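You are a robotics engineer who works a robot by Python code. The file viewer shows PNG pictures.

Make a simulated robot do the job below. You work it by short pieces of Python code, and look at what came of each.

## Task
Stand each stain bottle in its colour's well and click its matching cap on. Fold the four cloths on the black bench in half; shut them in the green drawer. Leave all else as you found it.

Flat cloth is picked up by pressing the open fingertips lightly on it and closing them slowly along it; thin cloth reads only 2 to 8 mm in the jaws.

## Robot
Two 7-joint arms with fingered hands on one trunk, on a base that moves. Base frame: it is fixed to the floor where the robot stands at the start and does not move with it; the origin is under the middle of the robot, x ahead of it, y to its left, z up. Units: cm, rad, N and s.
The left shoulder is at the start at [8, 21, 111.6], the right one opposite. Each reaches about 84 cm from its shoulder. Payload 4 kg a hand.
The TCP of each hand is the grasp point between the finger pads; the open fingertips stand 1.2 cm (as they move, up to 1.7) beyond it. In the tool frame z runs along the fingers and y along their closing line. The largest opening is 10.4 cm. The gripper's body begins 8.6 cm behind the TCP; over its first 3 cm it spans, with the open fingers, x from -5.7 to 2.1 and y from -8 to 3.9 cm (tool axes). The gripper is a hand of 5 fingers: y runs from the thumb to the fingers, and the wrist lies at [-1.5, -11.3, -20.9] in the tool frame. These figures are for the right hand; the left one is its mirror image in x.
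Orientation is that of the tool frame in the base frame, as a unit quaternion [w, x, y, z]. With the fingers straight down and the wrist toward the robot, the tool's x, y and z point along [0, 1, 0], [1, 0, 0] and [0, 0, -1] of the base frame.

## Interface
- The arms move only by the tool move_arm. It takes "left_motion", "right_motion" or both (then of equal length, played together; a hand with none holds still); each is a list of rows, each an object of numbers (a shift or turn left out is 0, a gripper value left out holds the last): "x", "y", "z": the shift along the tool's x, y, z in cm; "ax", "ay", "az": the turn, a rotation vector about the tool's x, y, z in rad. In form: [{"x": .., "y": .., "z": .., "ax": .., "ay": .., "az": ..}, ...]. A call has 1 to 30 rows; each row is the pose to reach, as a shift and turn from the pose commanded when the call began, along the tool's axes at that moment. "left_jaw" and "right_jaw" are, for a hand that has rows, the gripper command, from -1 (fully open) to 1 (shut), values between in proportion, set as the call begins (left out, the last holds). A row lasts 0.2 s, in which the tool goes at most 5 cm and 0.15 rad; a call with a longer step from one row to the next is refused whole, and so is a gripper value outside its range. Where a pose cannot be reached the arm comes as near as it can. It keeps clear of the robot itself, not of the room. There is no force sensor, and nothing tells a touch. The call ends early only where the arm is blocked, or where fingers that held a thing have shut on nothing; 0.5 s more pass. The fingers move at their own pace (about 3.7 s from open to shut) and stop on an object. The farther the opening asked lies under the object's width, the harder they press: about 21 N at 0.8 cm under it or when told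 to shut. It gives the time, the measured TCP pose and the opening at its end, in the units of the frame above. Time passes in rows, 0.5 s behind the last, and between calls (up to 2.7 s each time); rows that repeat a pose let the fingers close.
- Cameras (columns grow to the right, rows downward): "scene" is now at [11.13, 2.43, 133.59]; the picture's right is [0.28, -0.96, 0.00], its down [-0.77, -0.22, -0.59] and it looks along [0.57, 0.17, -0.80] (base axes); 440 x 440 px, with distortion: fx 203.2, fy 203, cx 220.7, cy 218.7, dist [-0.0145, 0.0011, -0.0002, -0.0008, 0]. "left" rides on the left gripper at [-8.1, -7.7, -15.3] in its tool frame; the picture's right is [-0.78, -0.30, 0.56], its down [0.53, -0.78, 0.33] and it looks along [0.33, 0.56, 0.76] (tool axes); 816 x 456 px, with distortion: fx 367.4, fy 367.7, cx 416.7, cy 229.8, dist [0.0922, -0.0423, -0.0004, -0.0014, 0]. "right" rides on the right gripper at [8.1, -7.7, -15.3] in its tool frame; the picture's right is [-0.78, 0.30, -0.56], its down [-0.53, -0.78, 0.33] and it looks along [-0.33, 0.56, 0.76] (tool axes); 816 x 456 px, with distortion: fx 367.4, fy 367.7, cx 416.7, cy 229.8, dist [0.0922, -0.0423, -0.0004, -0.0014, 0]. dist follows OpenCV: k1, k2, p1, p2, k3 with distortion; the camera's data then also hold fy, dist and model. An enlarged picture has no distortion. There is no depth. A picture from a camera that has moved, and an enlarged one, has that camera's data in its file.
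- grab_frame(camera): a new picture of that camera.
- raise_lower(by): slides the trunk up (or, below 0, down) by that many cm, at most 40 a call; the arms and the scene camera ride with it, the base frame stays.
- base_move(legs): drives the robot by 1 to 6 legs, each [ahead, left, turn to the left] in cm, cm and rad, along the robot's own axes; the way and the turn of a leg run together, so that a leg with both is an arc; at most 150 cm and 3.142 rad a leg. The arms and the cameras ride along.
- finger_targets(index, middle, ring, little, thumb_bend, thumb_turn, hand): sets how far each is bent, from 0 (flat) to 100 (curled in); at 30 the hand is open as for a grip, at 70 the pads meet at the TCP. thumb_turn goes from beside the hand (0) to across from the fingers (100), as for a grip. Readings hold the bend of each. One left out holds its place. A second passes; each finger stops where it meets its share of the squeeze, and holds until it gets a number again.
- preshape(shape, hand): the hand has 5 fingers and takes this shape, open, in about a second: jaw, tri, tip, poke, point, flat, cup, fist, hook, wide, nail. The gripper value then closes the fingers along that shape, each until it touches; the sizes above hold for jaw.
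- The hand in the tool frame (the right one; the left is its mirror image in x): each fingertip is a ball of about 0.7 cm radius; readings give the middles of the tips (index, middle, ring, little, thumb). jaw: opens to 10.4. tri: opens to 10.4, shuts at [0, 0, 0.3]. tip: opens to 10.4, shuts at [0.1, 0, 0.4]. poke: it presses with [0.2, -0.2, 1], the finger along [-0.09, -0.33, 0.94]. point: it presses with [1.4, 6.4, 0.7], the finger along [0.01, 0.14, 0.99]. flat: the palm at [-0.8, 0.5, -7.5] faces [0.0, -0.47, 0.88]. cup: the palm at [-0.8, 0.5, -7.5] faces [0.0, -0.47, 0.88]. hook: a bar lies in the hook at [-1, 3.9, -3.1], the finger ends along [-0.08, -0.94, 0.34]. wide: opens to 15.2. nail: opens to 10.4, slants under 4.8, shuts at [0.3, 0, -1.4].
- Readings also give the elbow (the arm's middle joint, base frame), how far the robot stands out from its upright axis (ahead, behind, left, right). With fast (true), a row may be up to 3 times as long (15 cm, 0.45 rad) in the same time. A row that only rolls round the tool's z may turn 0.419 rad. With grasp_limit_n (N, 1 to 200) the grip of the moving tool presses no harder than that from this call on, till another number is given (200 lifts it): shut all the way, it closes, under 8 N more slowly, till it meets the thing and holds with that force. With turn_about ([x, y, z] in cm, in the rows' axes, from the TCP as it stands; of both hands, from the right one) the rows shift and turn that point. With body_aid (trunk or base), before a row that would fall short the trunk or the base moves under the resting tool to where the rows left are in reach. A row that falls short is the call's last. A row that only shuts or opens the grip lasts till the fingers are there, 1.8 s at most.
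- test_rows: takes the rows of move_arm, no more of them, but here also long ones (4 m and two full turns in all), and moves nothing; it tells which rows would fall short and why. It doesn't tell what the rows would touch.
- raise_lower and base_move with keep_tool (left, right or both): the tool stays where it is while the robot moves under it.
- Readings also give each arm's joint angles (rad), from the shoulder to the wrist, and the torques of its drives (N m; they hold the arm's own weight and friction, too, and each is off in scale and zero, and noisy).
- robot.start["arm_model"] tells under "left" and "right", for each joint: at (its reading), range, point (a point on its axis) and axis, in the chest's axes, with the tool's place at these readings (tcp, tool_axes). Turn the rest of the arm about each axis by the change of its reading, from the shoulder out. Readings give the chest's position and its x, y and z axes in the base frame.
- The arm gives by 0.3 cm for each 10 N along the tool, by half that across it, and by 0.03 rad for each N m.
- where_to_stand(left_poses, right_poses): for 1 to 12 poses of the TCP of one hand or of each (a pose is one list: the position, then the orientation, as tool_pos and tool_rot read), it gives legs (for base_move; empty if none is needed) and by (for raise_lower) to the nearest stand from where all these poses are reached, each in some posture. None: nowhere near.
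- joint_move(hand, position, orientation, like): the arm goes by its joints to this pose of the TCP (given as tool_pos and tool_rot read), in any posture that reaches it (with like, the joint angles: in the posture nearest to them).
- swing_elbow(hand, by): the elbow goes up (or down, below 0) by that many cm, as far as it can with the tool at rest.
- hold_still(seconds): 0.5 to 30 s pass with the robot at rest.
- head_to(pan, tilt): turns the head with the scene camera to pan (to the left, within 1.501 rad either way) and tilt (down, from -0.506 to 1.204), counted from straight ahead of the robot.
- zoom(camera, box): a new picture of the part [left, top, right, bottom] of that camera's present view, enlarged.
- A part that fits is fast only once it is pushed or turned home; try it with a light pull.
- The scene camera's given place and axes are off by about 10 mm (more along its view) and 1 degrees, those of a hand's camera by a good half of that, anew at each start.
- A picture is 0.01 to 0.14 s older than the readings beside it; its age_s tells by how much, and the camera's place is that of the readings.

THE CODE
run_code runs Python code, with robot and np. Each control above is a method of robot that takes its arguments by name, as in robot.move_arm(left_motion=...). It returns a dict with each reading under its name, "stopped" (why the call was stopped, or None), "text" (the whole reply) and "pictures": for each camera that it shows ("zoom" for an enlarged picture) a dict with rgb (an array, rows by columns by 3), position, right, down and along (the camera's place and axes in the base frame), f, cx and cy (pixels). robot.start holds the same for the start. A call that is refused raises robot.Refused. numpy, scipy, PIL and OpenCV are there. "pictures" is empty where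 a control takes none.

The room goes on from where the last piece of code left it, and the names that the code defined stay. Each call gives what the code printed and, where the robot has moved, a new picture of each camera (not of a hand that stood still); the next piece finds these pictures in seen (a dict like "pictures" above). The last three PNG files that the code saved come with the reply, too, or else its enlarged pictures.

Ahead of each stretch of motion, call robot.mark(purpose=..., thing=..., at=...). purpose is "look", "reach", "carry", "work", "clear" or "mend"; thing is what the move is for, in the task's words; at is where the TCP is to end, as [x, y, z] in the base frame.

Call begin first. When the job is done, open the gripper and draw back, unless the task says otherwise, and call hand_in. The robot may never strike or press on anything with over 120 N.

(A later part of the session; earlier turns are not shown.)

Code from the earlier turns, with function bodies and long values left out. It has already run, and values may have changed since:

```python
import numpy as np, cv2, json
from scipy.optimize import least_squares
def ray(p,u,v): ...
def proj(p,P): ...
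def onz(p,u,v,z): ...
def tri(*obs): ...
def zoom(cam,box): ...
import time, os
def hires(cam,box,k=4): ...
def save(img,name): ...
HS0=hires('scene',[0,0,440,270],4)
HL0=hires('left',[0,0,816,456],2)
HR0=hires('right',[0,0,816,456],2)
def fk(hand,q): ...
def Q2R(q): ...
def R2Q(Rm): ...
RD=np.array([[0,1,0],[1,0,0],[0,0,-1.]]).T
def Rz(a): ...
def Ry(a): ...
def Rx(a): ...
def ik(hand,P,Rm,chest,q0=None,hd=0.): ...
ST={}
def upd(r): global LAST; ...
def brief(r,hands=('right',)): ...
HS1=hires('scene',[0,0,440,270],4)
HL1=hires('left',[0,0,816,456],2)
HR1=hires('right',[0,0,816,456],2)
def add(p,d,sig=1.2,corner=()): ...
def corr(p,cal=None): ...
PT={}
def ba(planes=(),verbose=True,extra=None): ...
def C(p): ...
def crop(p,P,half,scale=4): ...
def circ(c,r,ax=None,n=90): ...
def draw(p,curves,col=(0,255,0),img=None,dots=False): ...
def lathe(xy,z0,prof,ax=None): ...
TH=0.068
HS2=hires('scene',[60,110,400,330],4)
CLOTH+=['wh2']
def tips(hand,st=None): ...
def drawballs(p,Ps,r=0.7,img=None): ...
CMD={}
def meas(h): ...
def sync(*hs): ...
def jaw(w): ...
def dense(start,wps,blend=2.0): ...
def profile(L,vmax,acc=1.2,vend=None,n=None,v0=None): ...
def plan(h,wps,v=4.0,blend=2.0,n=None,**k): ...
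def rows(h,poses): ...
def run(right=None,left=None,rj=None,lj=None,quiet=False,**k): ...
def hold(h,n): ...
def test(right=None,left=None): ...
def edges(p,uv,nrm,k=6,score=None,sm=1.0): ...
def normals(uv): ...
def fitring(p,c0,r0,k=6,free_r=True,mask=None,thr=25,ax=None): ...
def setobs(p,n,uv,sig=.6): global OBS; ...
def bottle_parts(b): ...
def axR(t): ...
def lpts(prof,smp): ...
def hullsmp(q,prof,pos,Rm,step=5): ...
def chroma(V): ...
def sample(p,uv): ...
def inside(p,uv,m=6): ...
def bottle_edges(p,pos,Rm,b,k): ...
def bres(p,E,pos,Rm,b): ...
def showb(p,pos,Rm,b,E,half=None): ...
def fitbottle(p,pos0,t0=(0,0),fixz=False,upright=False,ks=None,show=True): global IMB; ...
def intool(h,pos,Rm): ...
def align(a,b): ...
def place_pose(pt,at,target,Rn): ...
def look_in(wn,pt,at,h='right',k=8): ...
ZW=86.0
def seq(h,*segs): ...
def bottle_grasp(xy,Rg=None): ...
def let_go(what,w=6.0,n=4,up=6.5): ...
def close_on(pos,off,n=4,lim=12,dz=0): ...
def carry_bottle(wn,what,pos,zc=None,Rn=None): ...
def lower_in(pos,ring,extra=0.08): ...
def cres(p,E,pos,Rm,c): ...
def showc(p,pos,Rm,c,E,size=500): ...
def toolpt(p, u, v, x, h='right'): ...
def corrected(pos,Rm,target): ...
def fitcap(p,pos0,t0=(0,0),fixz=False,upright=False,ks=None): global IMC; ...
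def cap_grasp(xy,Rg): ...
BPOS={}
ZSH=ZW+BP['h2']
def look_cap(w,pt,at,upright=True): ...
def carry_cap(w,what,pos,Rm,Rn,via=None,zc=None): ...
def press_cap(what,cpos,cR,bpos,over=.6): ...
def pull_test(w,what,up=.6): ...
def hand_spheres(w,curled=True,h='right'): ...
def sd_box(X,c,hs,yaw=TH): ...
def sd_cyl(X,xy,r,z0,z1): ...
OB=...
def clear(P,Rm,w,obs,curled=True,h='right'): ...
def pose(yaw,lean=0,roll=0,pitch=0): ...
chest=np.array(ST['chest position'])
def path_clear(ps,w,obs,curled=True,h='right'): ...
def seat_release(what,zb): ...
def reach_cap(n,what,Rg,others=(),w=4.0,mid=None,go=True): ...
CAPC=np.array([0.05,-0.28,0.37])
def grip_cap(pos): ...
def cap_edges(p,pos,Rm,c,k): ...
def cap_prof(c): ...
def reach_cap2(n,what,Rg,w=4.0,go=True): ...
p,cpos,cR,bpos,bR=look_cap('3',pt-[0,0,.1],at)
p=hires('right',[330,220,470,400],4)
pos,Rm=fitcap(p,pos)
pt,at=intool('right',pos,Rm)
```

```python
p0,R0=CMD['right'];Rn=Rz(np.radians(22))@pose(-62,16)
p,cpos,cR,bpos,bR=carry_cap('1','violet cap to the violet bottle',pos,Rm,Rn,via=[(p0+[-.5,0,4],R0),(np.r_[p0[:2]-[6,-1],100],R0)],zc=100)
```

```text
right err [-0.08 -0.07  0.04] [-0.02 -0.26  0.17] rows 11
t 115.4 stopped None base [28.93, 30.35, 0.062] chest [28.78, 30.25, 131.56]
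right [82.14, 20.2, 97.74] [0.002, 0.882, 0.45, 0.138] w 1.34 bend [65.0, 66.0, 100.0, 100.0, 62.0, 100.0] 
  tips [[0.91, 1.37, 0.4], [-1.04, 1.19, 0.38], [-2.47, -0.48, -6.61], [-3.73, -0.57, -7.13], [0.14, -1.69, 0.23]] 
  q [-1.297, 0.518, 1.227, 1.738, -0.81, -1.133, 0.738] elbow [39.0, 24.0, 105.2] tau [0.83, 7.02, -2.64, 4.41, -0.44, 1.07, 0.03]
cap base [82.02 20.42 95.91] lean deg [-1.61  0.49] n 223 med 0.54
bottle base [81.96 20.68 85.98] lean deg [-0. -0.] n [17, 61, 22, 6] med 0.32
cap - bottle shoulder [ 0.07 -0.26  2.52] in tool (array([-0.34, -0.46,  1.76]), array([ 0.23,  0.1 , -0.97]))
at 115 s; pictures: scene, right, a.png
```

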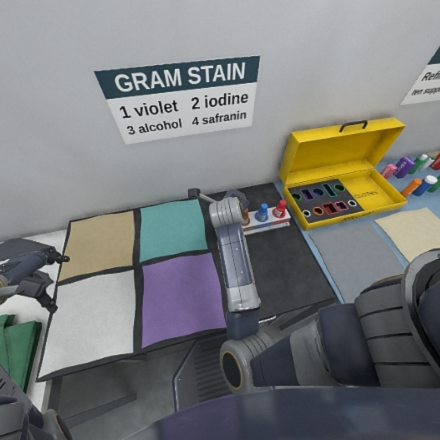

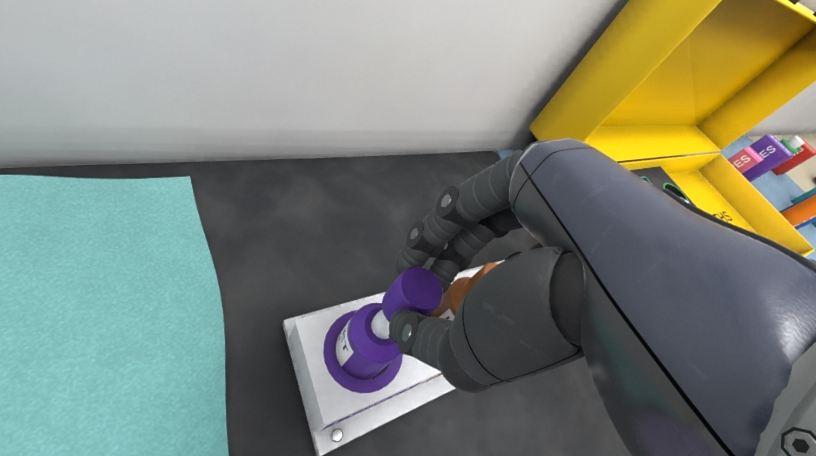

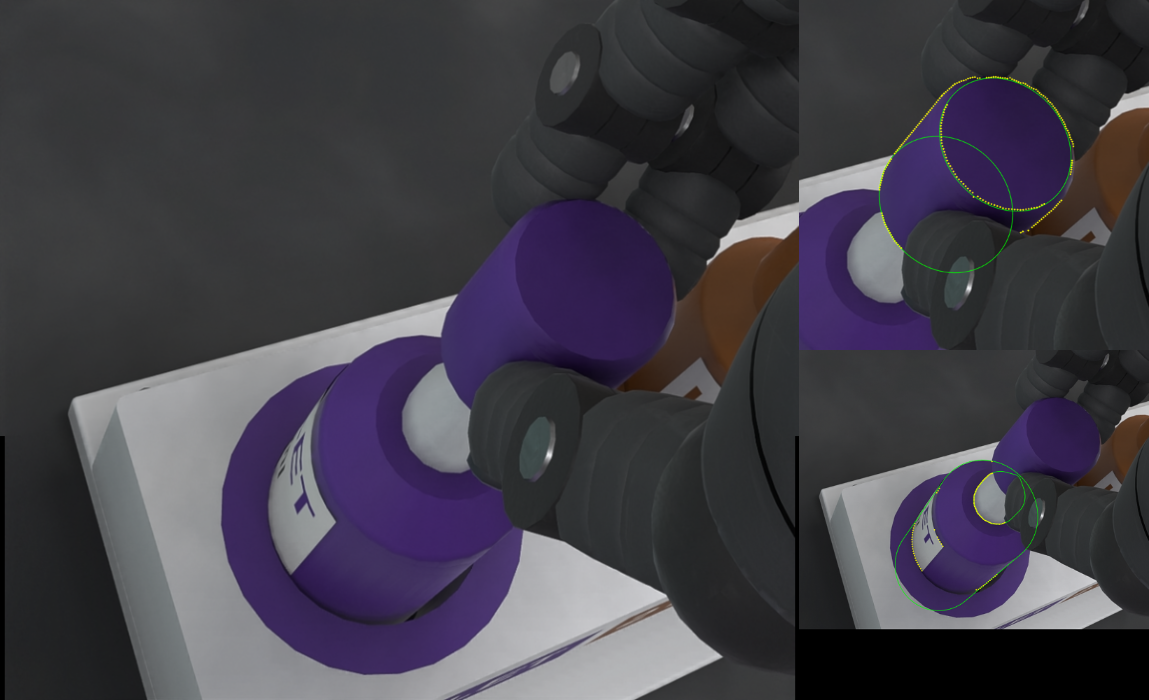

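```python
pt,at=intool('right',cpos,cR);BPOS['1']=np.r_[bpos[:2],ZW]
T=press_cap('press the violet cap home on the violet bottle',cpos,cR,bpos,over=.65)
p,cpos,cR,bpos,bR=look_cap('1',pt-[0,0,.1],at);os.replace('a.png','b.png')
a=pull_test('1','light pull on the violet cap')
```

```text
right err [-0.09 -0.08  0.57] [ 0.12 -0.5  -0.03] rows 9
t 117.4 stopped None base [28.93, 30.35, 0.062] chest [28.66, 30.23, 131.58]
right [82.12, 20.44, 95.1] [-0.008, 0.885, 0.448, 0.13] w 1.34 bend [65.0, 67.0, 100.0, 100.0, 62.0, 100.0] 
  tips [[0.91, 1.37, 0.4], [-1.04, 1.19, 0.38], [-2.47, -0.48, -6.61], [-3.73, -0.57, -7.13], [0.14, -1.69, 0.23]] 
  q [-1.299, 0.49, 1.244, 1.676, -0.791, -1.096, 0.784] elbow [38.9, 23.3, 104.8] tau [-0.01, 5.18, -0.7, 1.12, 0.2, -0.64, -0.17]
cap base [81.92 20.69 93.41] lean deg [ 0.36 -0.25] n 166 med 0.36
bottle base [81.93 20.62 85.86] lean deg [-0.01 -0.  ] n [16, 0, 21, 8] med 0.43
cap - bottle shoulder [-0.02  0.07  0.15] in tool (array([-0.32, -0.49,  1.62]), array([ 0.24,  0.11, -0.97]))
right err [-0.09 -0.07  0.03] [ 0.12  0.01 -0.  ] rows 3
t 118.4 stopped None base [28.93, 30.35, 0.062] chest [28.79, 30.24, 131.56]
right [82.12, 20.45, 95.81] [-0.01, 0.885, 0.448, 0.126] w 1.3 bend [65.0, 66.0, 100.0, 100.0, 62.0, 100.0] 
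  tips [[0.91, 1.37, 0.4], [-0.99, 1.27, 0.42], [-2.47, -0.48, -6.61], [-3.73, -0.57, -7.13], [-0.05, -1.7, 0.33]] 
  q [-1.286, 0.506, 1.232, 1.693, -0.794, -1.122, 0.759] elbow [39.1, 23.7, 105.0] tau [0.46, 7.03, -2.58, 4.8, -0.4, 1.03, 0.01]
bottle base [82.04 20.77 86.85] lean deg [-2.4 -0.4] n [21, 0, 23, 9] med 0.33
at 118 s; pictures: scene, right, b.png, a.png
```

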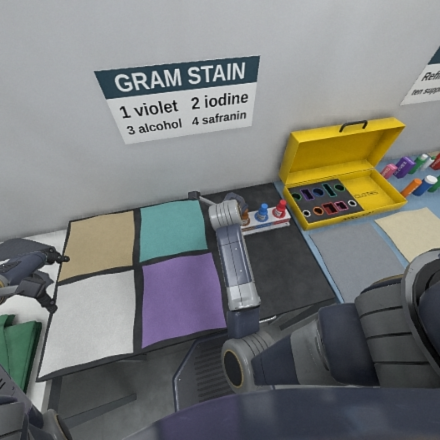

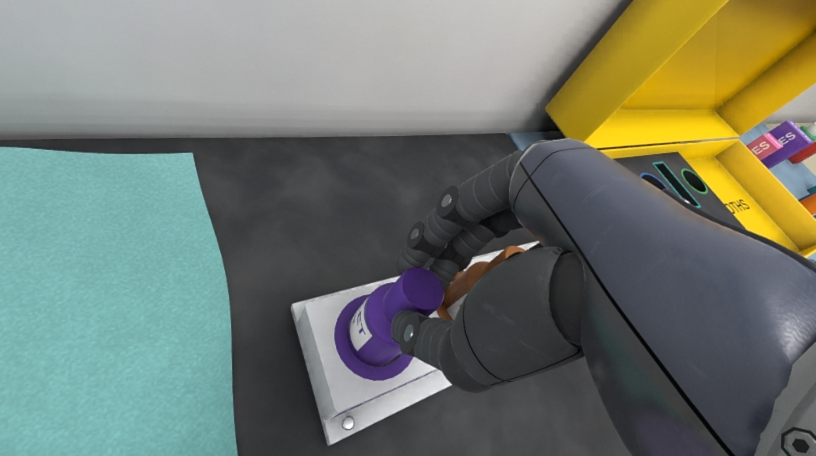

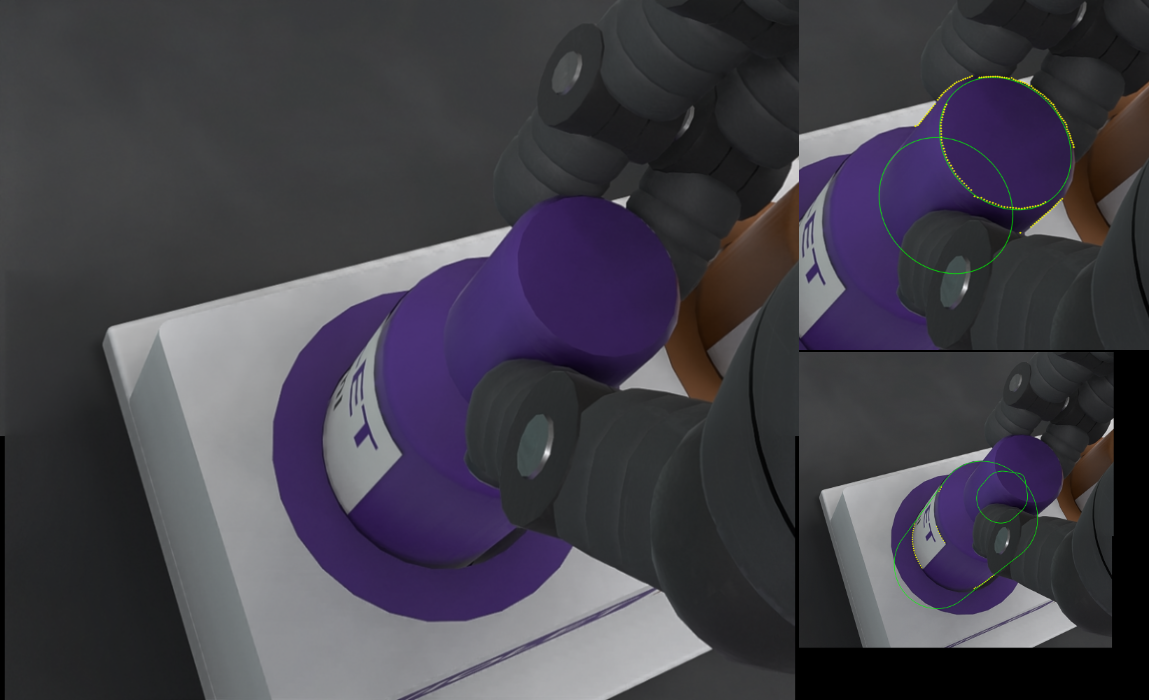

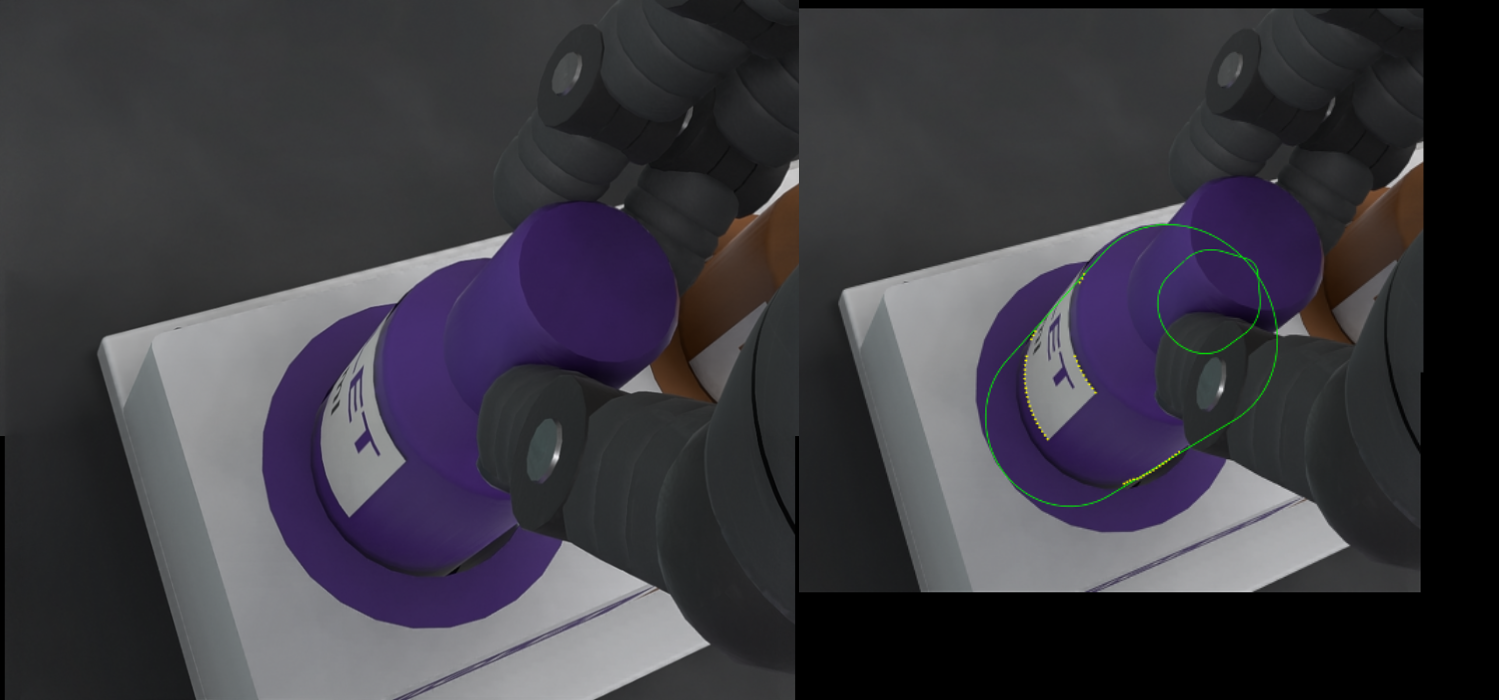

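```python
seat_release('capped violet bottle',86.58)
O0=np.array([50.1,-10.2,0]);RBN=Rz(TH)
def W(u,v,z): return O0+RBN@np.array([u,v,z],float)
def Bn(P): return (np.array(P,float)-O0)@RBN
def line_fit(obs,guess):
    """a line along the bench's width: (u,z) from image points"""
    def f(x):
        o=[]
        for p_,u,v in obs:
            a,d=ray(C(p_),u,v);a=Bn(a);d=d@RBN;n=np.cross(d,[0,1,0]);n/=np.linalg.norm(n);o.append(n@(np.array([x[0],0,x[1]])-a))
        return o
    s=least_squares(f,guess);return s.x,s.fun
print('bar',line_fit([(HS0,860,912),(HS1,870,1008),(HL0,1100,262),(HL0,1300,114),(HL1,1200,422),(HL1,1320,348),(HR0,100,112),(HR0,300,228),(HR1,80,347),(HR1,280,434),(HS2,640,761)],[0,75]))
print('front bottom',line_fit([(HS0,720,879),(HS0,1040,935),(HS1,760,975),(HL0,900,404),(HL1,1050,496),(HL1,1480,206),(HR0,600,366),(HR1,500,491)],[3,70]))
print('bench top edge',line_fit([(HS0,700,808),(HR1,400,403),(HL1,1100,403),(HL0,1000,118),(HR0,600,167)],[0,85]))
print('bench bottom edge',line_fit([(HS0,700,830),(HR1,450,448),(HL1,1200,375),(HL0,900,262),(HR0,600,238)],[0,82]))
for n,obs in dict(cornerL=[(HS0,668,870),(HS1,704,965),(HL0,823,462),(HL1,968,547)],cornerR=[(HS0,1097,946),(HR0,709,426),(HR1,581,531),(HL1,1561,152)],
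   postL=[(HS0,790,868),(HL0,1000,266)],postR=[(HS0,957,899),(HR0,432,207),(HL0,1333,22)],bendL=[(HL0,1035,300),(HL1,1143,456),(HS0,786,896)],bendR=[(HR0,385,262),(HR1,342,454),(HS0,948,924),(HL1,1381,298)]).items():
    P,e=tri(*[(C(p_),u,v) for p_,u,v in obs]);print(n,Bn(P),e)
for n in CLOTH:print(n,Bn(PT[n]))
print('base',Bn([*ST['robot x, y, heading'][:2],0]))
HS8=hires('scene',[20,170,340,400],4);save(HS8,'a.png')
```

```text
right err [-0.05 -0.07  0.06] [ 0.07 -0.14 -0.02] rows 2
right err [-0.03 -0.05  0.  ] [ 0.01 -0.04 -0.02] rows 7
bar (array([ 0.05, 74.68]), array([ 0.22, -0.4 , -0.01,  0.11, -0.1 ,  0.14, -0.14,  0.01,  0.1 , -0.02,  0.1 ]))
front bottom (array([ 4.1 , 69.69]), array([ 0.32, -0.14, -0.14, -0.09,  0.21,  0.08, -0.08, -0.15]))
bench top edge (array([ 0.42, 84.26]), array([-0.27, -0.08,  0.26,  0.19, -0.08]))
bench bottom edge (array([-0.26, 82.55]), array([-0.04, -0.51,  0.65,  0.01, -0.12]))
cornerL [ 4.32 48.11 69.17] [0.32 0.08 0.31 0.05]
cornerR [ 3.86  4.61 70.27] [0.09 0.08 0.08 0.11]
postL [ 3.38 34.23 74.46] [0.08 0.08]
postR [ 3.68 18.34 73.82] [0.09 0.33 0.38]
bendL [ 0.73 33.91 73.95] [0.3  0.06 0.25]
bendR [ 0.38 18.47 74.74] [0.12 0.09 0.15 0.08]
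p1 [ 0.96 61.53 85.29]
p2 [ 0.3  36.65 85.28]
p3 [25.46 35.73 85.27]
p4 [26.21 60.66 85.31]
wh3 [25.62 63.7  85.28]
wh4 [25.74 88.72 85.3 ]
t1 [28.03 61.62 85.25]
t2 [27.26 36.74 85.29]
t3 [52.36 35.82 85.28]
t4 [53.14 60.76 85.29]
n1 [27.41 89.03 85.27]
n2 [27.47 64.07 85.27]
n3 [52.56 63.75 85.29]
n4 [52.58 88.59 85.29]
wh2 [ 0.49 64.   85.29]
base [-18.37  41.89   0.  ]
at 123 s; pictures: scene, right, a.png
```

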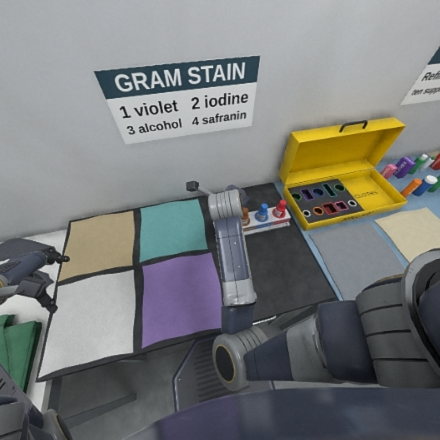

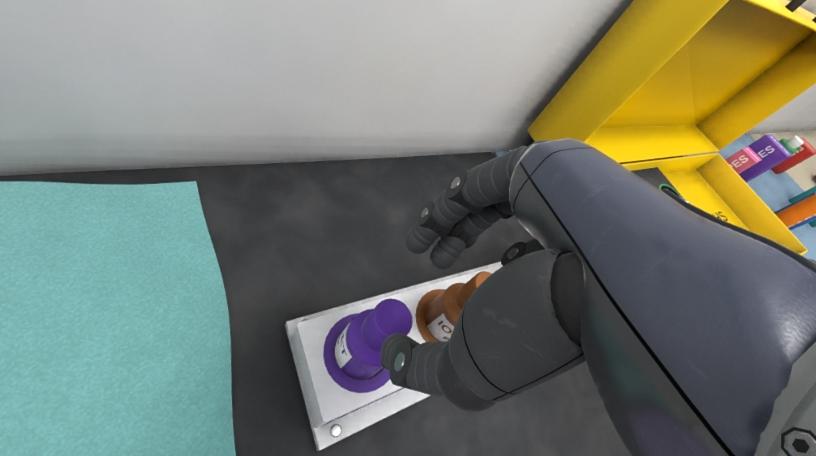

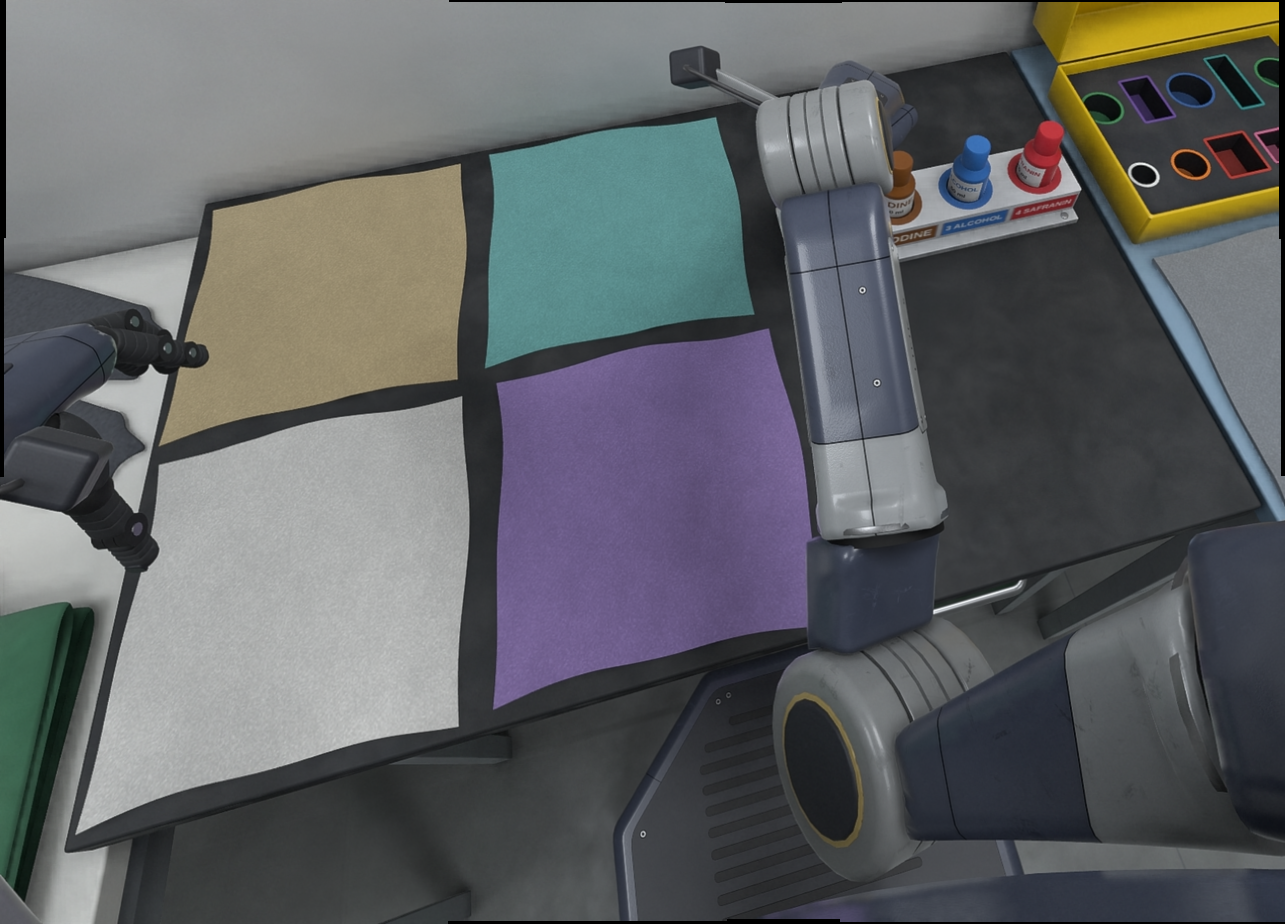

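```python
print('left table',[Bn(tri(*[(C(p_),u,v) for p_,u,v in obs])[0]) for obs in ([(HS0,88,511),(HS1,198,640)],[(HS0,82,559),(HS1,205,697)],[(HS0,75,549),(HS1,191,679)])])
for z in (74,76,78):print('corner',z,Bn(onz(C(HS0),80,905,z)))
print('feet',[Bn(onz(C(p_),u,v,0)) for p_,u,v in((HS8,505,748),(HS8,465,903),(HS8,1000,608),(HS8,1045,630),(HS0,552,1050),(HL1,945,770))])
def chest_at(u,v,z): return W(u,v,z)
RH=pose(0,60)
print(RH.T)
for bu,z in((-52,120),(-58,120),(-62,120),(-58,114)):
    q=ST['right_joint angles'];q=[-.9,0.1,.8,1.4,0,-.3,0]
    for u in(-8,0,-15,-30):
        q,e,pts=ik('right',W(u,26.3,74.5),RH,chest_at(bu,44,z),q,TH);print(bu,z,u,round(e,1),q,Bn(pts[3])-[bu,44,0])
r=robot.where_to_stand(right_poses=[list(W(u,26.3,74.5))+R2Q(RH) for u in(-8,0,-30)]);print(r['text'])
```

```text
left table [array([ 34.4 , 137.19,  80.07]), array([ 20.78, 121.62,  83.67]), array([ 26.6 , 131.67,  80.11])]
corner 74 [-15.05  96.79  74.  ]
corner 76 [-15.83  94.09  76.  ]
corner 78 [-16.6   91.39  78.  ]
feet [array([ 5.7 , 86.35,  0.  ]), array([-11.79,  92.59,   0.  ]), array([5.18, 2.78, 0.  ]), array([ 0.16, -3.37,  0.  ]), array([ 6.08, 87.28,  0.  ]), array([ 5.59, 86.36,  0.  ])]
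[[-0.07  1.    0.  ]
 [ 0.5   0.03  0.87]
 [ 0.86  0.06 -0.5 ]]
-52 120 -8 0.0 [-0.49 -0.36  0.15  1.24  0.47  0.85 -0.31] [ -3.16 -26.57  92.55]
-52 120 0 0.0 [-0.48 -0.12  0.3   1.09  0.26  0.74 -0.18] [  2.63 -23.11  90.45]
-52 120 -15 0.0 [-0.32 -0.53 -0.    1.31  0.39  0.96 -0.28] [ -8.13 -26.35  95.07]
-52 120 -30 0.0 [-0.26 -0.82 -0.16  1.27  0.36  1.31 -0.27] [-14.65 -27.36 101.05]
-58 120 -8 0.0 [-0.7  -0.2   0.41  1.13  0.44  0.78 -0.28] [  1.42 -25.49  90.95]
-58 120 0 0.0 [-0.47  0.08  0.46  0.91  0.01  0.71 -0.04] [  8.06 -19.98  89.95]
-58 120 -15 0.0 [-0.28 -0.38  0.05  1.25  0.32  0.84 -0.23] [ -4.52 -24.54  92.81]
-58 120 -30 0.0 [-0.22 -0.73 -0.1   1.31  0.31  1.14 -0.24] [-12.97 -25.99  98.85]
-62 120 -8 0.0 [-0.86 -0.07  0.68  1.03  0.27  0.73 -0.18] [  4.47 -23.09  90.19]
-62 120 0 0.0 [-0.43  0.24  0.57  0.76 -0.21  0.72  0.05] [ 12.37 -17.86  90.45]
-62 120 -15 0.0 [-0.28 -0.27  0.09  1.19  0.27  0.78 -0.2 ] [ -1.59 -23.6   91.56]
-62 120 -30 0.0 [-0.21 -0.64 -0.06  1.32  0.29  1.05 -0.22] [-11.29 -25.31  97.19]
-58 114 -8 0.0 [-0.54 -0.28  0.28  1.41  0.5   0.59 -0.38] [ -1.16 -25.79  85.7 ]
-58 114 0 0.0 [-0.46 -0.01  0.38  1.21  0.16  0.49 -0.15] [  5.57 -21.39  84.02]
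-58 114 -15 0.0 [-0.26 -0.48  0.04  1.53  0.36  0.67 -0.3 ] [ -7.22 -24.95  88.26]
-58 114 -30 0.0 [-0.23 -0.88 -0.1   1.59  0.33  1.02 -0.29] [-15.76 -26.83  96.27]
legs: [[-15.0, 0.0, 0.0]]
by: -20.0
at 123 s; pictures: scene
```

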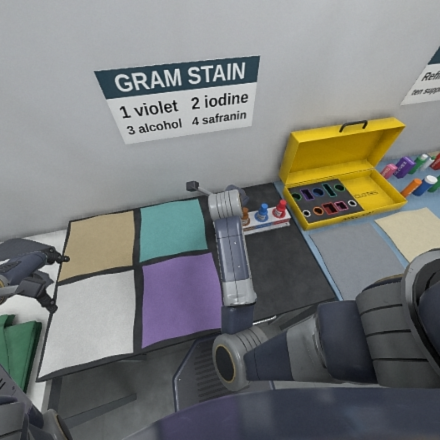

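```python
bx,by,bh=ST['robot x, y, heading']
def RBT(x,y,z): return np.array([bx,by,0])+Rz(bh)@np.array([x,y,z],float)
Rd=Rz(bh)@RD
import re
def probe(h,start,end,n=24,Rm=Rd):
    s=1 if h=='left' else -1
    ps=[(RBT(30,s*32,95),Rd),(RBT(*start),Rm)]+[(RBT(*(np.array(start)+(np.array(end)-np.array(start))*t)),Rm) for t in np.linspace(0,1,n+1)[1:]]
    r=robot.test_rows(**{h+'_motion':rows(h,ps)});print(h,start,end,r['text'][:700])
probe('left',(12,30,72),(12,6,72))
probe('left',(2,30,72),(2,6,72))
probe('left',(-8,30,72),(-8,6,72))
probe('left',(40,3,72),(16,3,72))
a=tri((C(HL0),1557,757),(C(HL1),1519,760));print(a)
print(tri((C(HR0),78,870),(C(HR1),124,850)))
```

```text
left (12, 30, 72) (12, 6, 72) every row is in reach
left fingertips at the last pose, as now bent (base frame): [[46.3, 36.8, 71.7], [46.3, 38.5, 71.6], [46.3, 40.2, 72.0], [45.9, 41.7, 73.9], [34.6, 36.7, 71.8]]
left (2, 30, 72) (2, 6, 72) left hand would fall short: row 14, 15, 16, 17, 18, 19, 20, 21, 22, 23, 24, 25, 26 (row 14: the arm would meet the other arm; short by 0.5 cm and 0.0 rad; no clear posture reaches the last pose from here; it does with the base -10.0 cm ahead and 0.0 to the left; it does with the tool turned by [-0.262, -0.017, 0.0] rad about the base axes; with body_aid the robot looks for a place from which the rows are in reach)
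left fingertips at the last pose, as now bent (base frame): [[36.4, 36.2, 71.7], [36.3, 37.9, 71.6], [36.3, 39.6, 72.0], [35.9, 41.1, 73.9], [24.6, 36.0, 71.7]]
left (-8, 30, 72) (-8, 6, 72) left hand would fall short: row 16, 20, 21, 22, 23, 24, 25, 26 (row 16: the arm would meet the robot's body; short by 1.0 cm and 0.0 rad; no clear posture reaches the last pose from here; it does with the base -7.1 cm ahead and -7.1 to the left; with body_aid the robot looks for a place from which the rows are in reach)
left fingertips at the last pose, as now bent (base frame): [[26.4, 35.5, 71.6], [26.4, 37.2, 71.5], [26.4, 39.0, 71.9], [26.0, 40.4, 73.8], [14.7, 35.4, 71.7]]
left (40, 3, 72) (16, 3, 72) every row is in reach
left fingertips at the last pose, as now bent (base frame): [[50.5, 34.0, 71.7], [50.5, 35.7, 71.6], [50.5, 37.4, 72.0], [50.1, 38.9, 73.9], [38.8, 33.9, 71.8]]
(array([24.66,  9.16,  6.77]), array([0.08, 0.08]))
(array([25.61,  9.34, 22.04]), array([0.07, 0.07]))
at 123 s; pictures: scene
```

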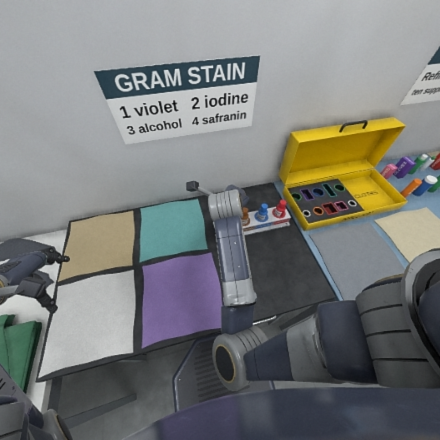

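```python
def probe2(h,start,end,Rm,n=24):
    s=1 if h=='left' else -1
    ps=[(RBT(30,s*36,95),Rd),(RBT(*start),Rm)]+[(RBT(*(np.array(start)+(np.array(end)-np.array(start))*t)),Rm) for t in np.linspace(0,1,n+1)[1:]]
    r=robot.test_rows(**{h+'_motion':rows(h,ps)});t=r['text'].split('\n')[0];m=re.search(r'row (\d+):([^;]*)',t)
    print(start,end,(np.array(start)+(np.array(end)-np.array(start))*(int(m.group(1))-2)/n,m.group(2)) if m else t)
Rs=Rz(bh)@Rz(-np.pi/2)@Ry(-.5)@RD   # fingers toward the column, from the left
for x in(4,0,-4,-8,-12,-16,-20):probe2('left',(x,26,74),(x,2,74),Rs)
Rs=Rz(bh)@Rz(-np.pi/2)@RD
for z in(70,78,86,94):probe2('left',(26,6,z),(-4,6,z),Rs)
```

```text
(4, 26, 74) (4, 2, 74) every row is in reach
(0, 26, 74) (0, 2, 74) every row is in reach
(-4, 26, 74) (-4, 2, 74) every row is in reach
(-8, 26, 74) (-8, 2, 74) (array([-8., 14., 74.]), " the arm would meet the robot's body")
(-12, 26, 74) (-12, 2, 74) (array([-12.,  26.,  74.]), ' joint 7 at its end (1 is at the shoulder)')
(-16, 26, 74) (-16, 2, 74) (array([-16.,  26.,  74.]), ' joint 7 at its end (1 is at the shoulder)')
(-20, 26, 74) (-20, 2, 74) (array([-20.,  26.,  74.]), ' joint 7 at its end (1 is at the shoulder)')
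(26, 6, 70) (-4, 6, 70) every row is in reach
(26, 6, 78) (-4, 6, 78) every row is in reach
(26, 6, 86) (-4, 6, 86) every row is in reach
(26, 6, 94) (-4, 6, 94) every row is in reach
at 123 s; pictures: scene
```

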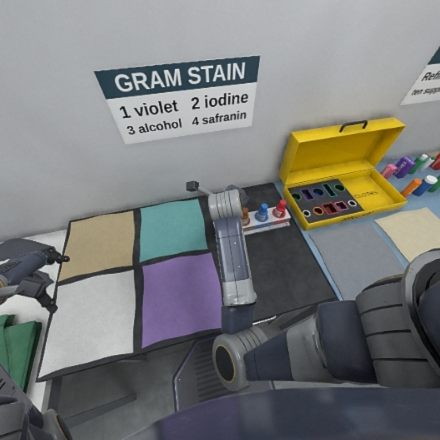

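```python
def base_to(u,v,hd=TH,**k):
    x,y,h=ST['robot x, y, heading'];d=Rz(-h)@(W(u,v,0)-[x,y,0]);dh=hd-h
    d=Rz(-dh/2)@d
    r=upd(robot.base_move(legs=[[float(d[0]),float(d[1]),float(dh)]],**k));sync()
    print('base',Bn([*r['robot x, y, heading'][:2],0])[:2],r['robot x, y, heading'][2],r['stopped'],'t',r['t']);return r
RH=pose(0,65);BAR=np.array([0.1,26.9,74.5])
GH=W(*BAR)+RH[:,2]*.5
robot.mark(purpose='reach',thing='handle of the green drawer',at=GH.tolist())
base_to(-51,44)
r=upd(robot.raise_lower(by=-9));sync();print(Bn(ST['right_tool_pos']),Bn(ST['left_tool_pos']))
HS9=hires('scene',[120,170,340,330],4);save(HS9,'a.png')
```

```text
base [-50.03  43.84] 0.074 None t 125.5
[ 2.6  31.24 90.36] [-15.68  75.93  97.86]
at 127 s; pictures: scene, right, left, a.png
```

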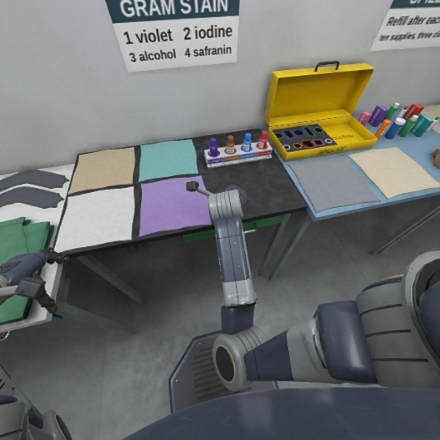

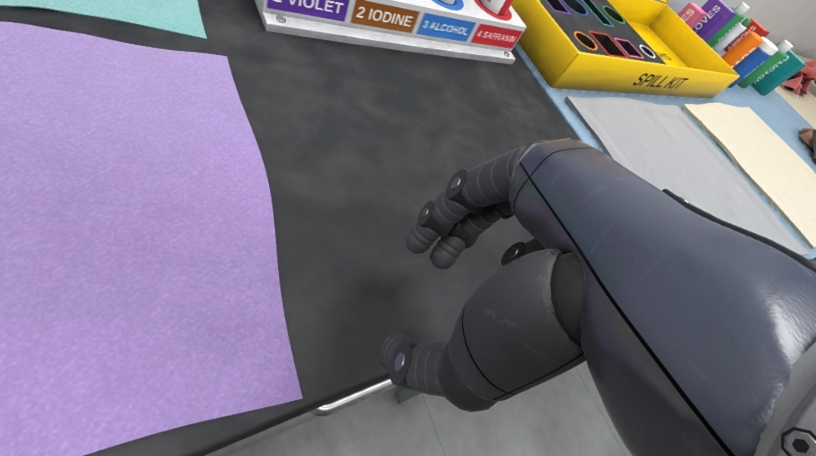

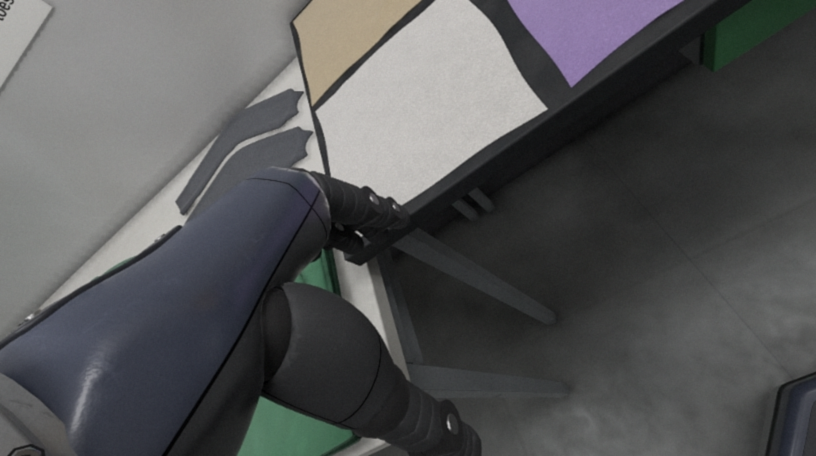

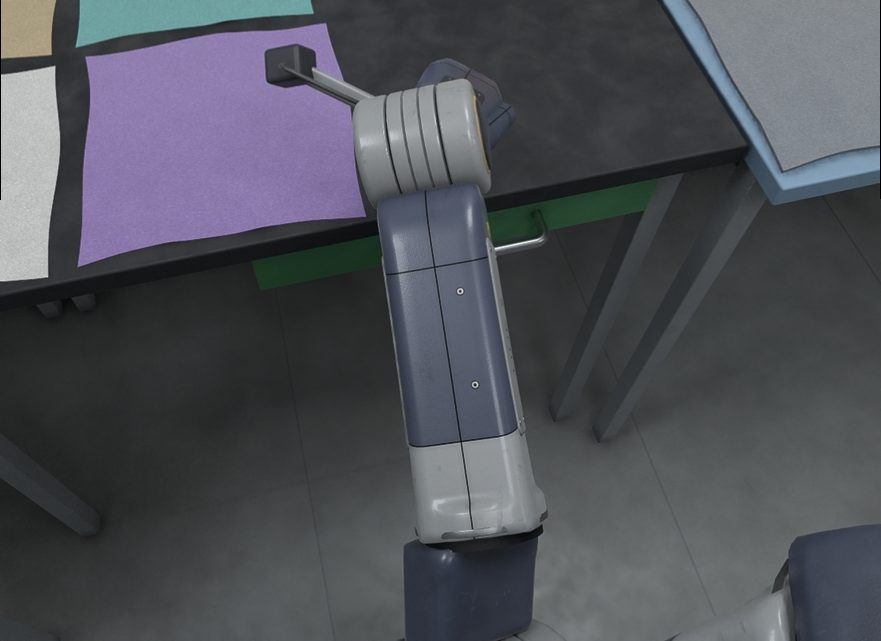

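```python
OBB=dict(bench=lambda X:sd_box(X,W(26.5,45,83.75),np.array([26.8,45.3,1.45])),front=lambda X:sd_box(X,W(5,26.3,75.5),np.array([1.2,21.8,6])))
PRE=GH-RBN@np.array([6,0,0])
ps=plan('right',[(W(-8.5,28.5,89),pose(-18,38)),(W(-8.5,27.2,77),pose(0,60)),(PRE,RH)],v=4.2,blend=6)
print(path_clear(ps,9,OBB,False));t=test(ps)
if 'every row is in reach' in t['text']:
    r=upd(robot.preshape(shape='jaw',hand='right'))
    run(ps,rj=jaw(4.0))
    HR10=hires('right',[0,0,816,456],2);save(HR10,'a.png')
```

```text
{}
every row is in reach
right fingertips at the last pose, as now bent (base frame): [[44.3, 17.1, 76.6], [44.4, 15.4, 76.6], [37.6, 13.4, 76.0], [37.0, 12.2, 76.0], [41.8, 16.2, 71.4]]
right err [-0.09 -0.09 -0.12] [ 0.04 -0.04 -0.03] rows 13
t 131.5 stopped None base [-2.78, 30.14, 0.074] chest [-2.96, 30.06, 122.53]
right [42.75, 16.18, 74.17] [0.367, 0.576, 0.616, 0.393] w 3.98 bend [55.0, 54.0, 54.0, 55.0, 54.0, 100.0] 
  tips [[0.69, 2.64, 0.46], [-1.08, 2.79, 0.44], [-2.68, 2.88, 0.08], [-4.29, 3.0, -1.22], [0.01, -2.79, 0.32]] 
  q [-1.567, -0.36, 0.574, 0.953, -2.033, -1.299, 2.67] elbow [6.2, -2.5, 95.0] tau [0.48, -2.94, 1.4, 3.84, -0.5, -1.16, -0.02]
at 132 s; pictures: scene, right, a.png
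```

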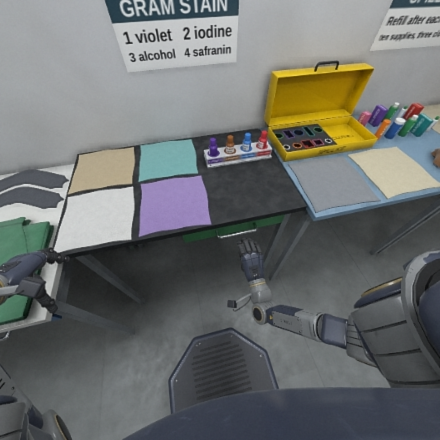

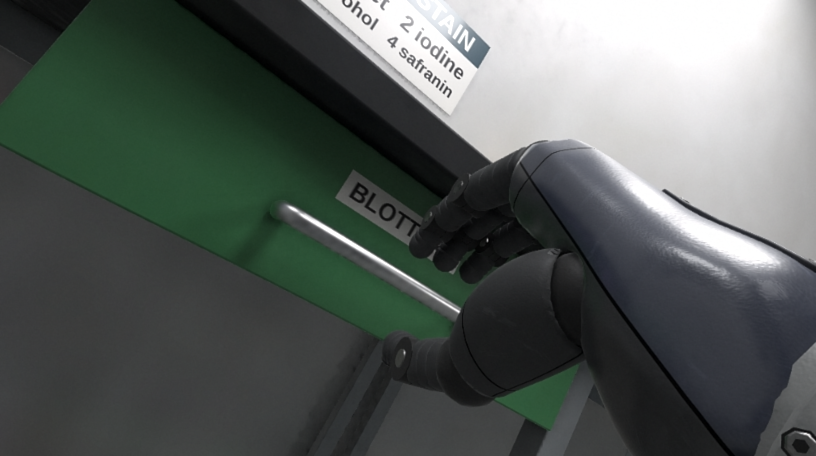

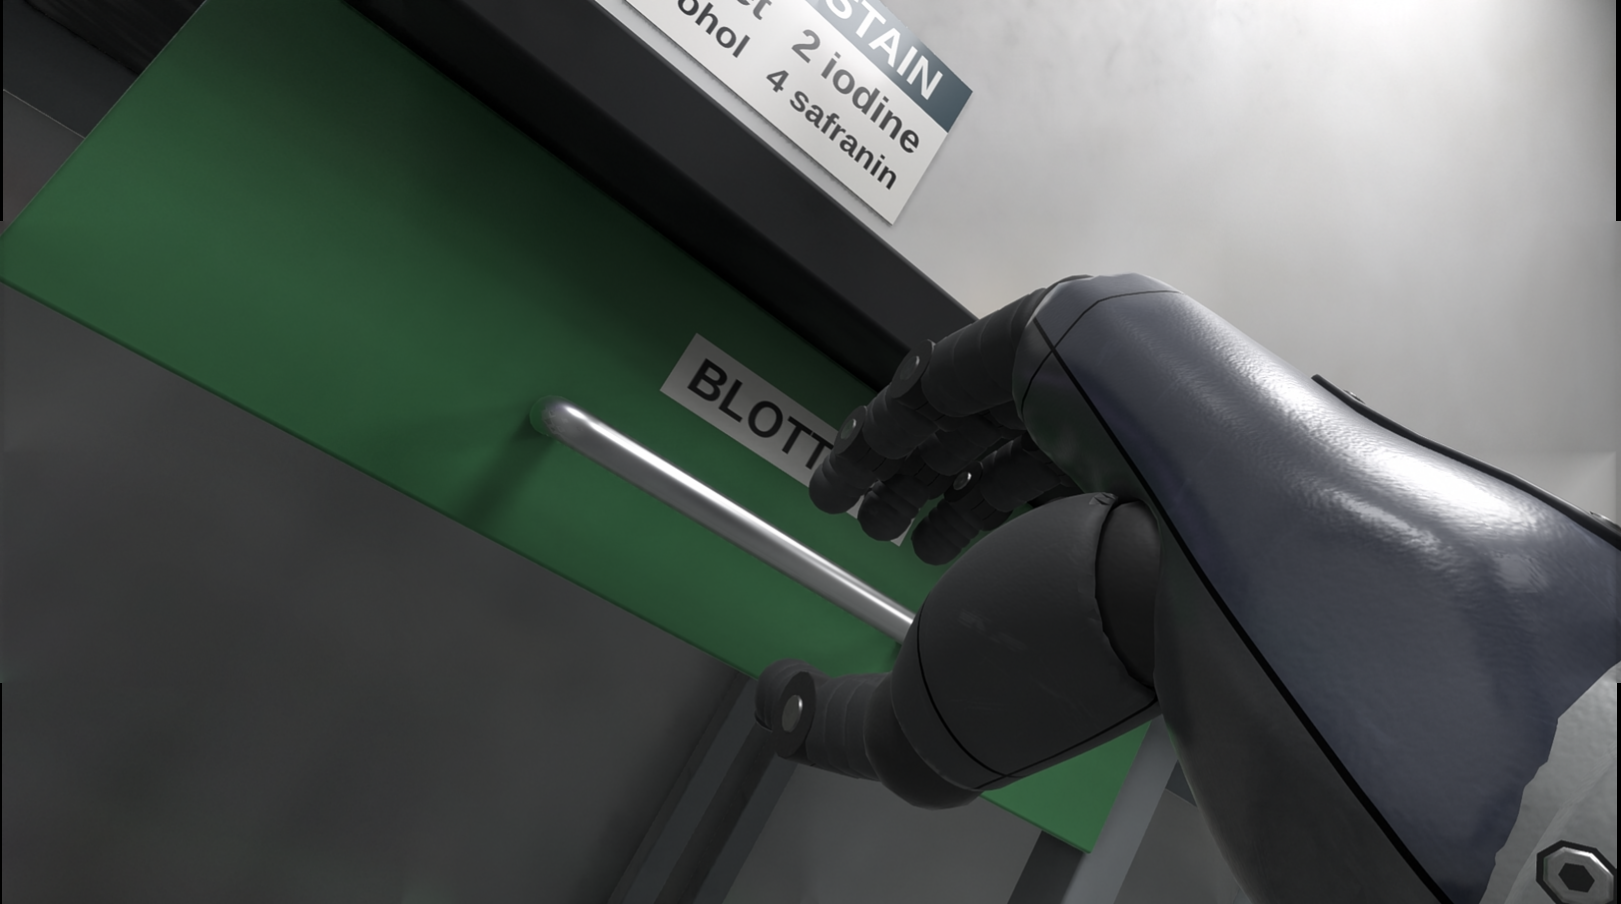

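```python
HS10=hires('scene',[170,205,310,290],6);save(cv2.resize(HS10['rgb'],None,fx=1.5,fy=1.5),'a.png')
print('bar',line_fit([(HR10,600,441),(HR10,740,524),(HR10,890,616),(HS0,860,912),(HS1,870,1008),(HL0,1100,262),(HL0,1300,114),(HL1,1200,422),(HL1,1320,348),(HR0,100,112),(HR0,300,228),(HR1,80,347),(HR1,280,434),(HS2,640,761)],[0,75]))
def onu(p_,u,v,uu):
    a,d=ray(C(p_),u,v);a=Bn(a);d=d@RBN;return a+d*(uu-a[0])/d[0]
print([onu(HR10,u,v,3.8) for u,v in((0,280),(700,655),(1089,852),(205,3),(550,415),(697,334),(661,389))])
print([onu(HR10,u,v,-.3) for u,v in((345,3),(880,392),(595,3),(975,318))])
U=RBN[:,0]
ps=[(GH,RH)]+[(GH-U*d,RH) for d in np.arange(3,37,3)];t=test(ps)
ps=[(GH,RH)]+[(W(*BAR)-U*d+pose(0,65-min(25,max(0,d-4)*1.3))[:,2]*.5,pose(0,65-min(25,max(0,d-4)*1.3))) for d in np.arange(3,37,3)];t=test(ps)
```

```text
bar (array([ 0.2 , 74.37]), array([ 0.03, -0.  ,  0.04,  0.18, -0.41, -0.07,  0.05, -0.08,  0.15, -0.17, -0.01,  0.14,  0.02,  0.17]))
[array([ 3.8 , 47.18, 70.09]), array([ 3.8 , 25.36, 69.83]), array([ 3.8 ,  4.43, 70.02]), array([ 3.8 , 47.71, 79.22]), array([ 3.8 , 34.1 , 74.38]), array([ 3.8 , 31.52, 79.44]), array([ 3.8 , 31.54, 77.11])]
[array([-0.3 , 43.62, 80.33]), array([-0.3 , 26.03, 80.4 ]), array([-0.3 , 39.25, 84.62]), array([-0.3 , 24.35, 84.58])]
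every row is in reach
right fingertips at the last pose, as now bent (base frame): [[14.3, 14.9, 76.4], [14.5, 13.2, 76.6], [14.3, 11.6, 76.7], [13.3, 9.9, 77.5], [11.9, 14.2, 71.6]]
every row is in reach
right fingertips at the last pose, as now bent (base frame): [[14.9, 15.0, 75.4], [15.2, 13.3, 75.6], [15.1, 11.7, 75.8], [14.5, 10.0, 76.9], [10.8, 14.1, 72.1]]
at 132 s; pictures: scene, a.png
```

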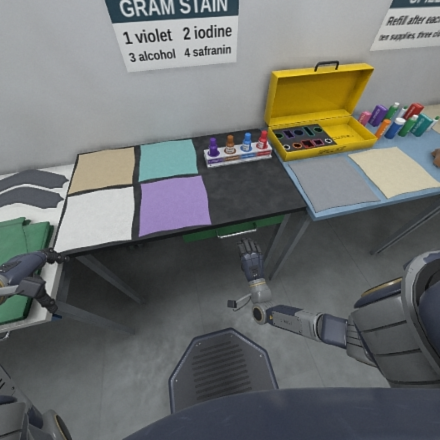

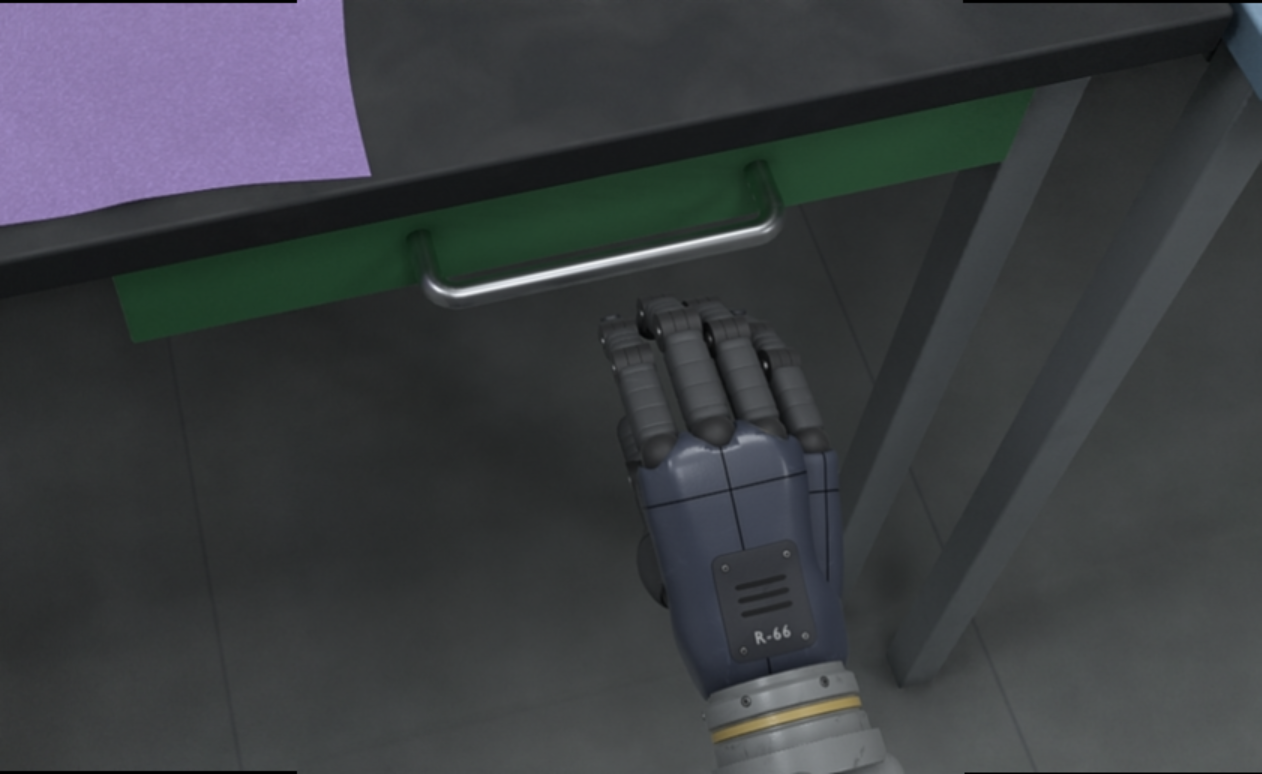

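```python
BAR=np.array([0.2,26.9,74.4]);GH=W(*BAR)+RH[:,2]*.6+np.array([.06,.06,.1])
run(plan('right',[GH],v=2,vend=.5),quiet=True)
run(hold('right',6),rj=1,grasp_limit_n=200)
p=hires('right',[250,170,520,420],3);save(p,'a.png')
print(Bn(tips('right')))
```

```text
right err [-0.09 -0.11 -0.16] [ 0.04 -0.04 -0.03] rows 5
right err [ 0.14 -0.17 -0.16] [-0.53  0.01 -0.2 ] rows 6
t 136.0 stopped None base [-2.77, 30.14, 0.074] chest [-2.86, 30.09, 122.6]
right [49.21, 16.58, 74.09] [0.37, 0.575, 0.617, 0.389] w 0.05 bend [70.0, 70.0, 68.0, 70.0, 70.0, 100.0] 
  tips [[0.83, 0.71, 0.37], [-1.09, 0.64, 0.38], [-2.69, 1.07, -0.03], [-4.22, 0.82, -1.22], [0.09, -0.66, 0.2]] 
  q [-1.738, -0.19, 1.154, 0.815, -2.429, -1.091, 2.819] elbow [6.2, 3.0, 93.3] tau [0.17, -1.3, 0.09, 3.83, -0.38, -1.36, 0.29]
[[ 1.57 27.61 74.57]
 [ 1.54 25.69 74.52]
 [ 1.35 24.1  75.1 ]
 [ 0.16 22.57 75.39]
 [ 0.83 26.86 73.41]]
at 136 s; pictures: scene, right, a.png
```

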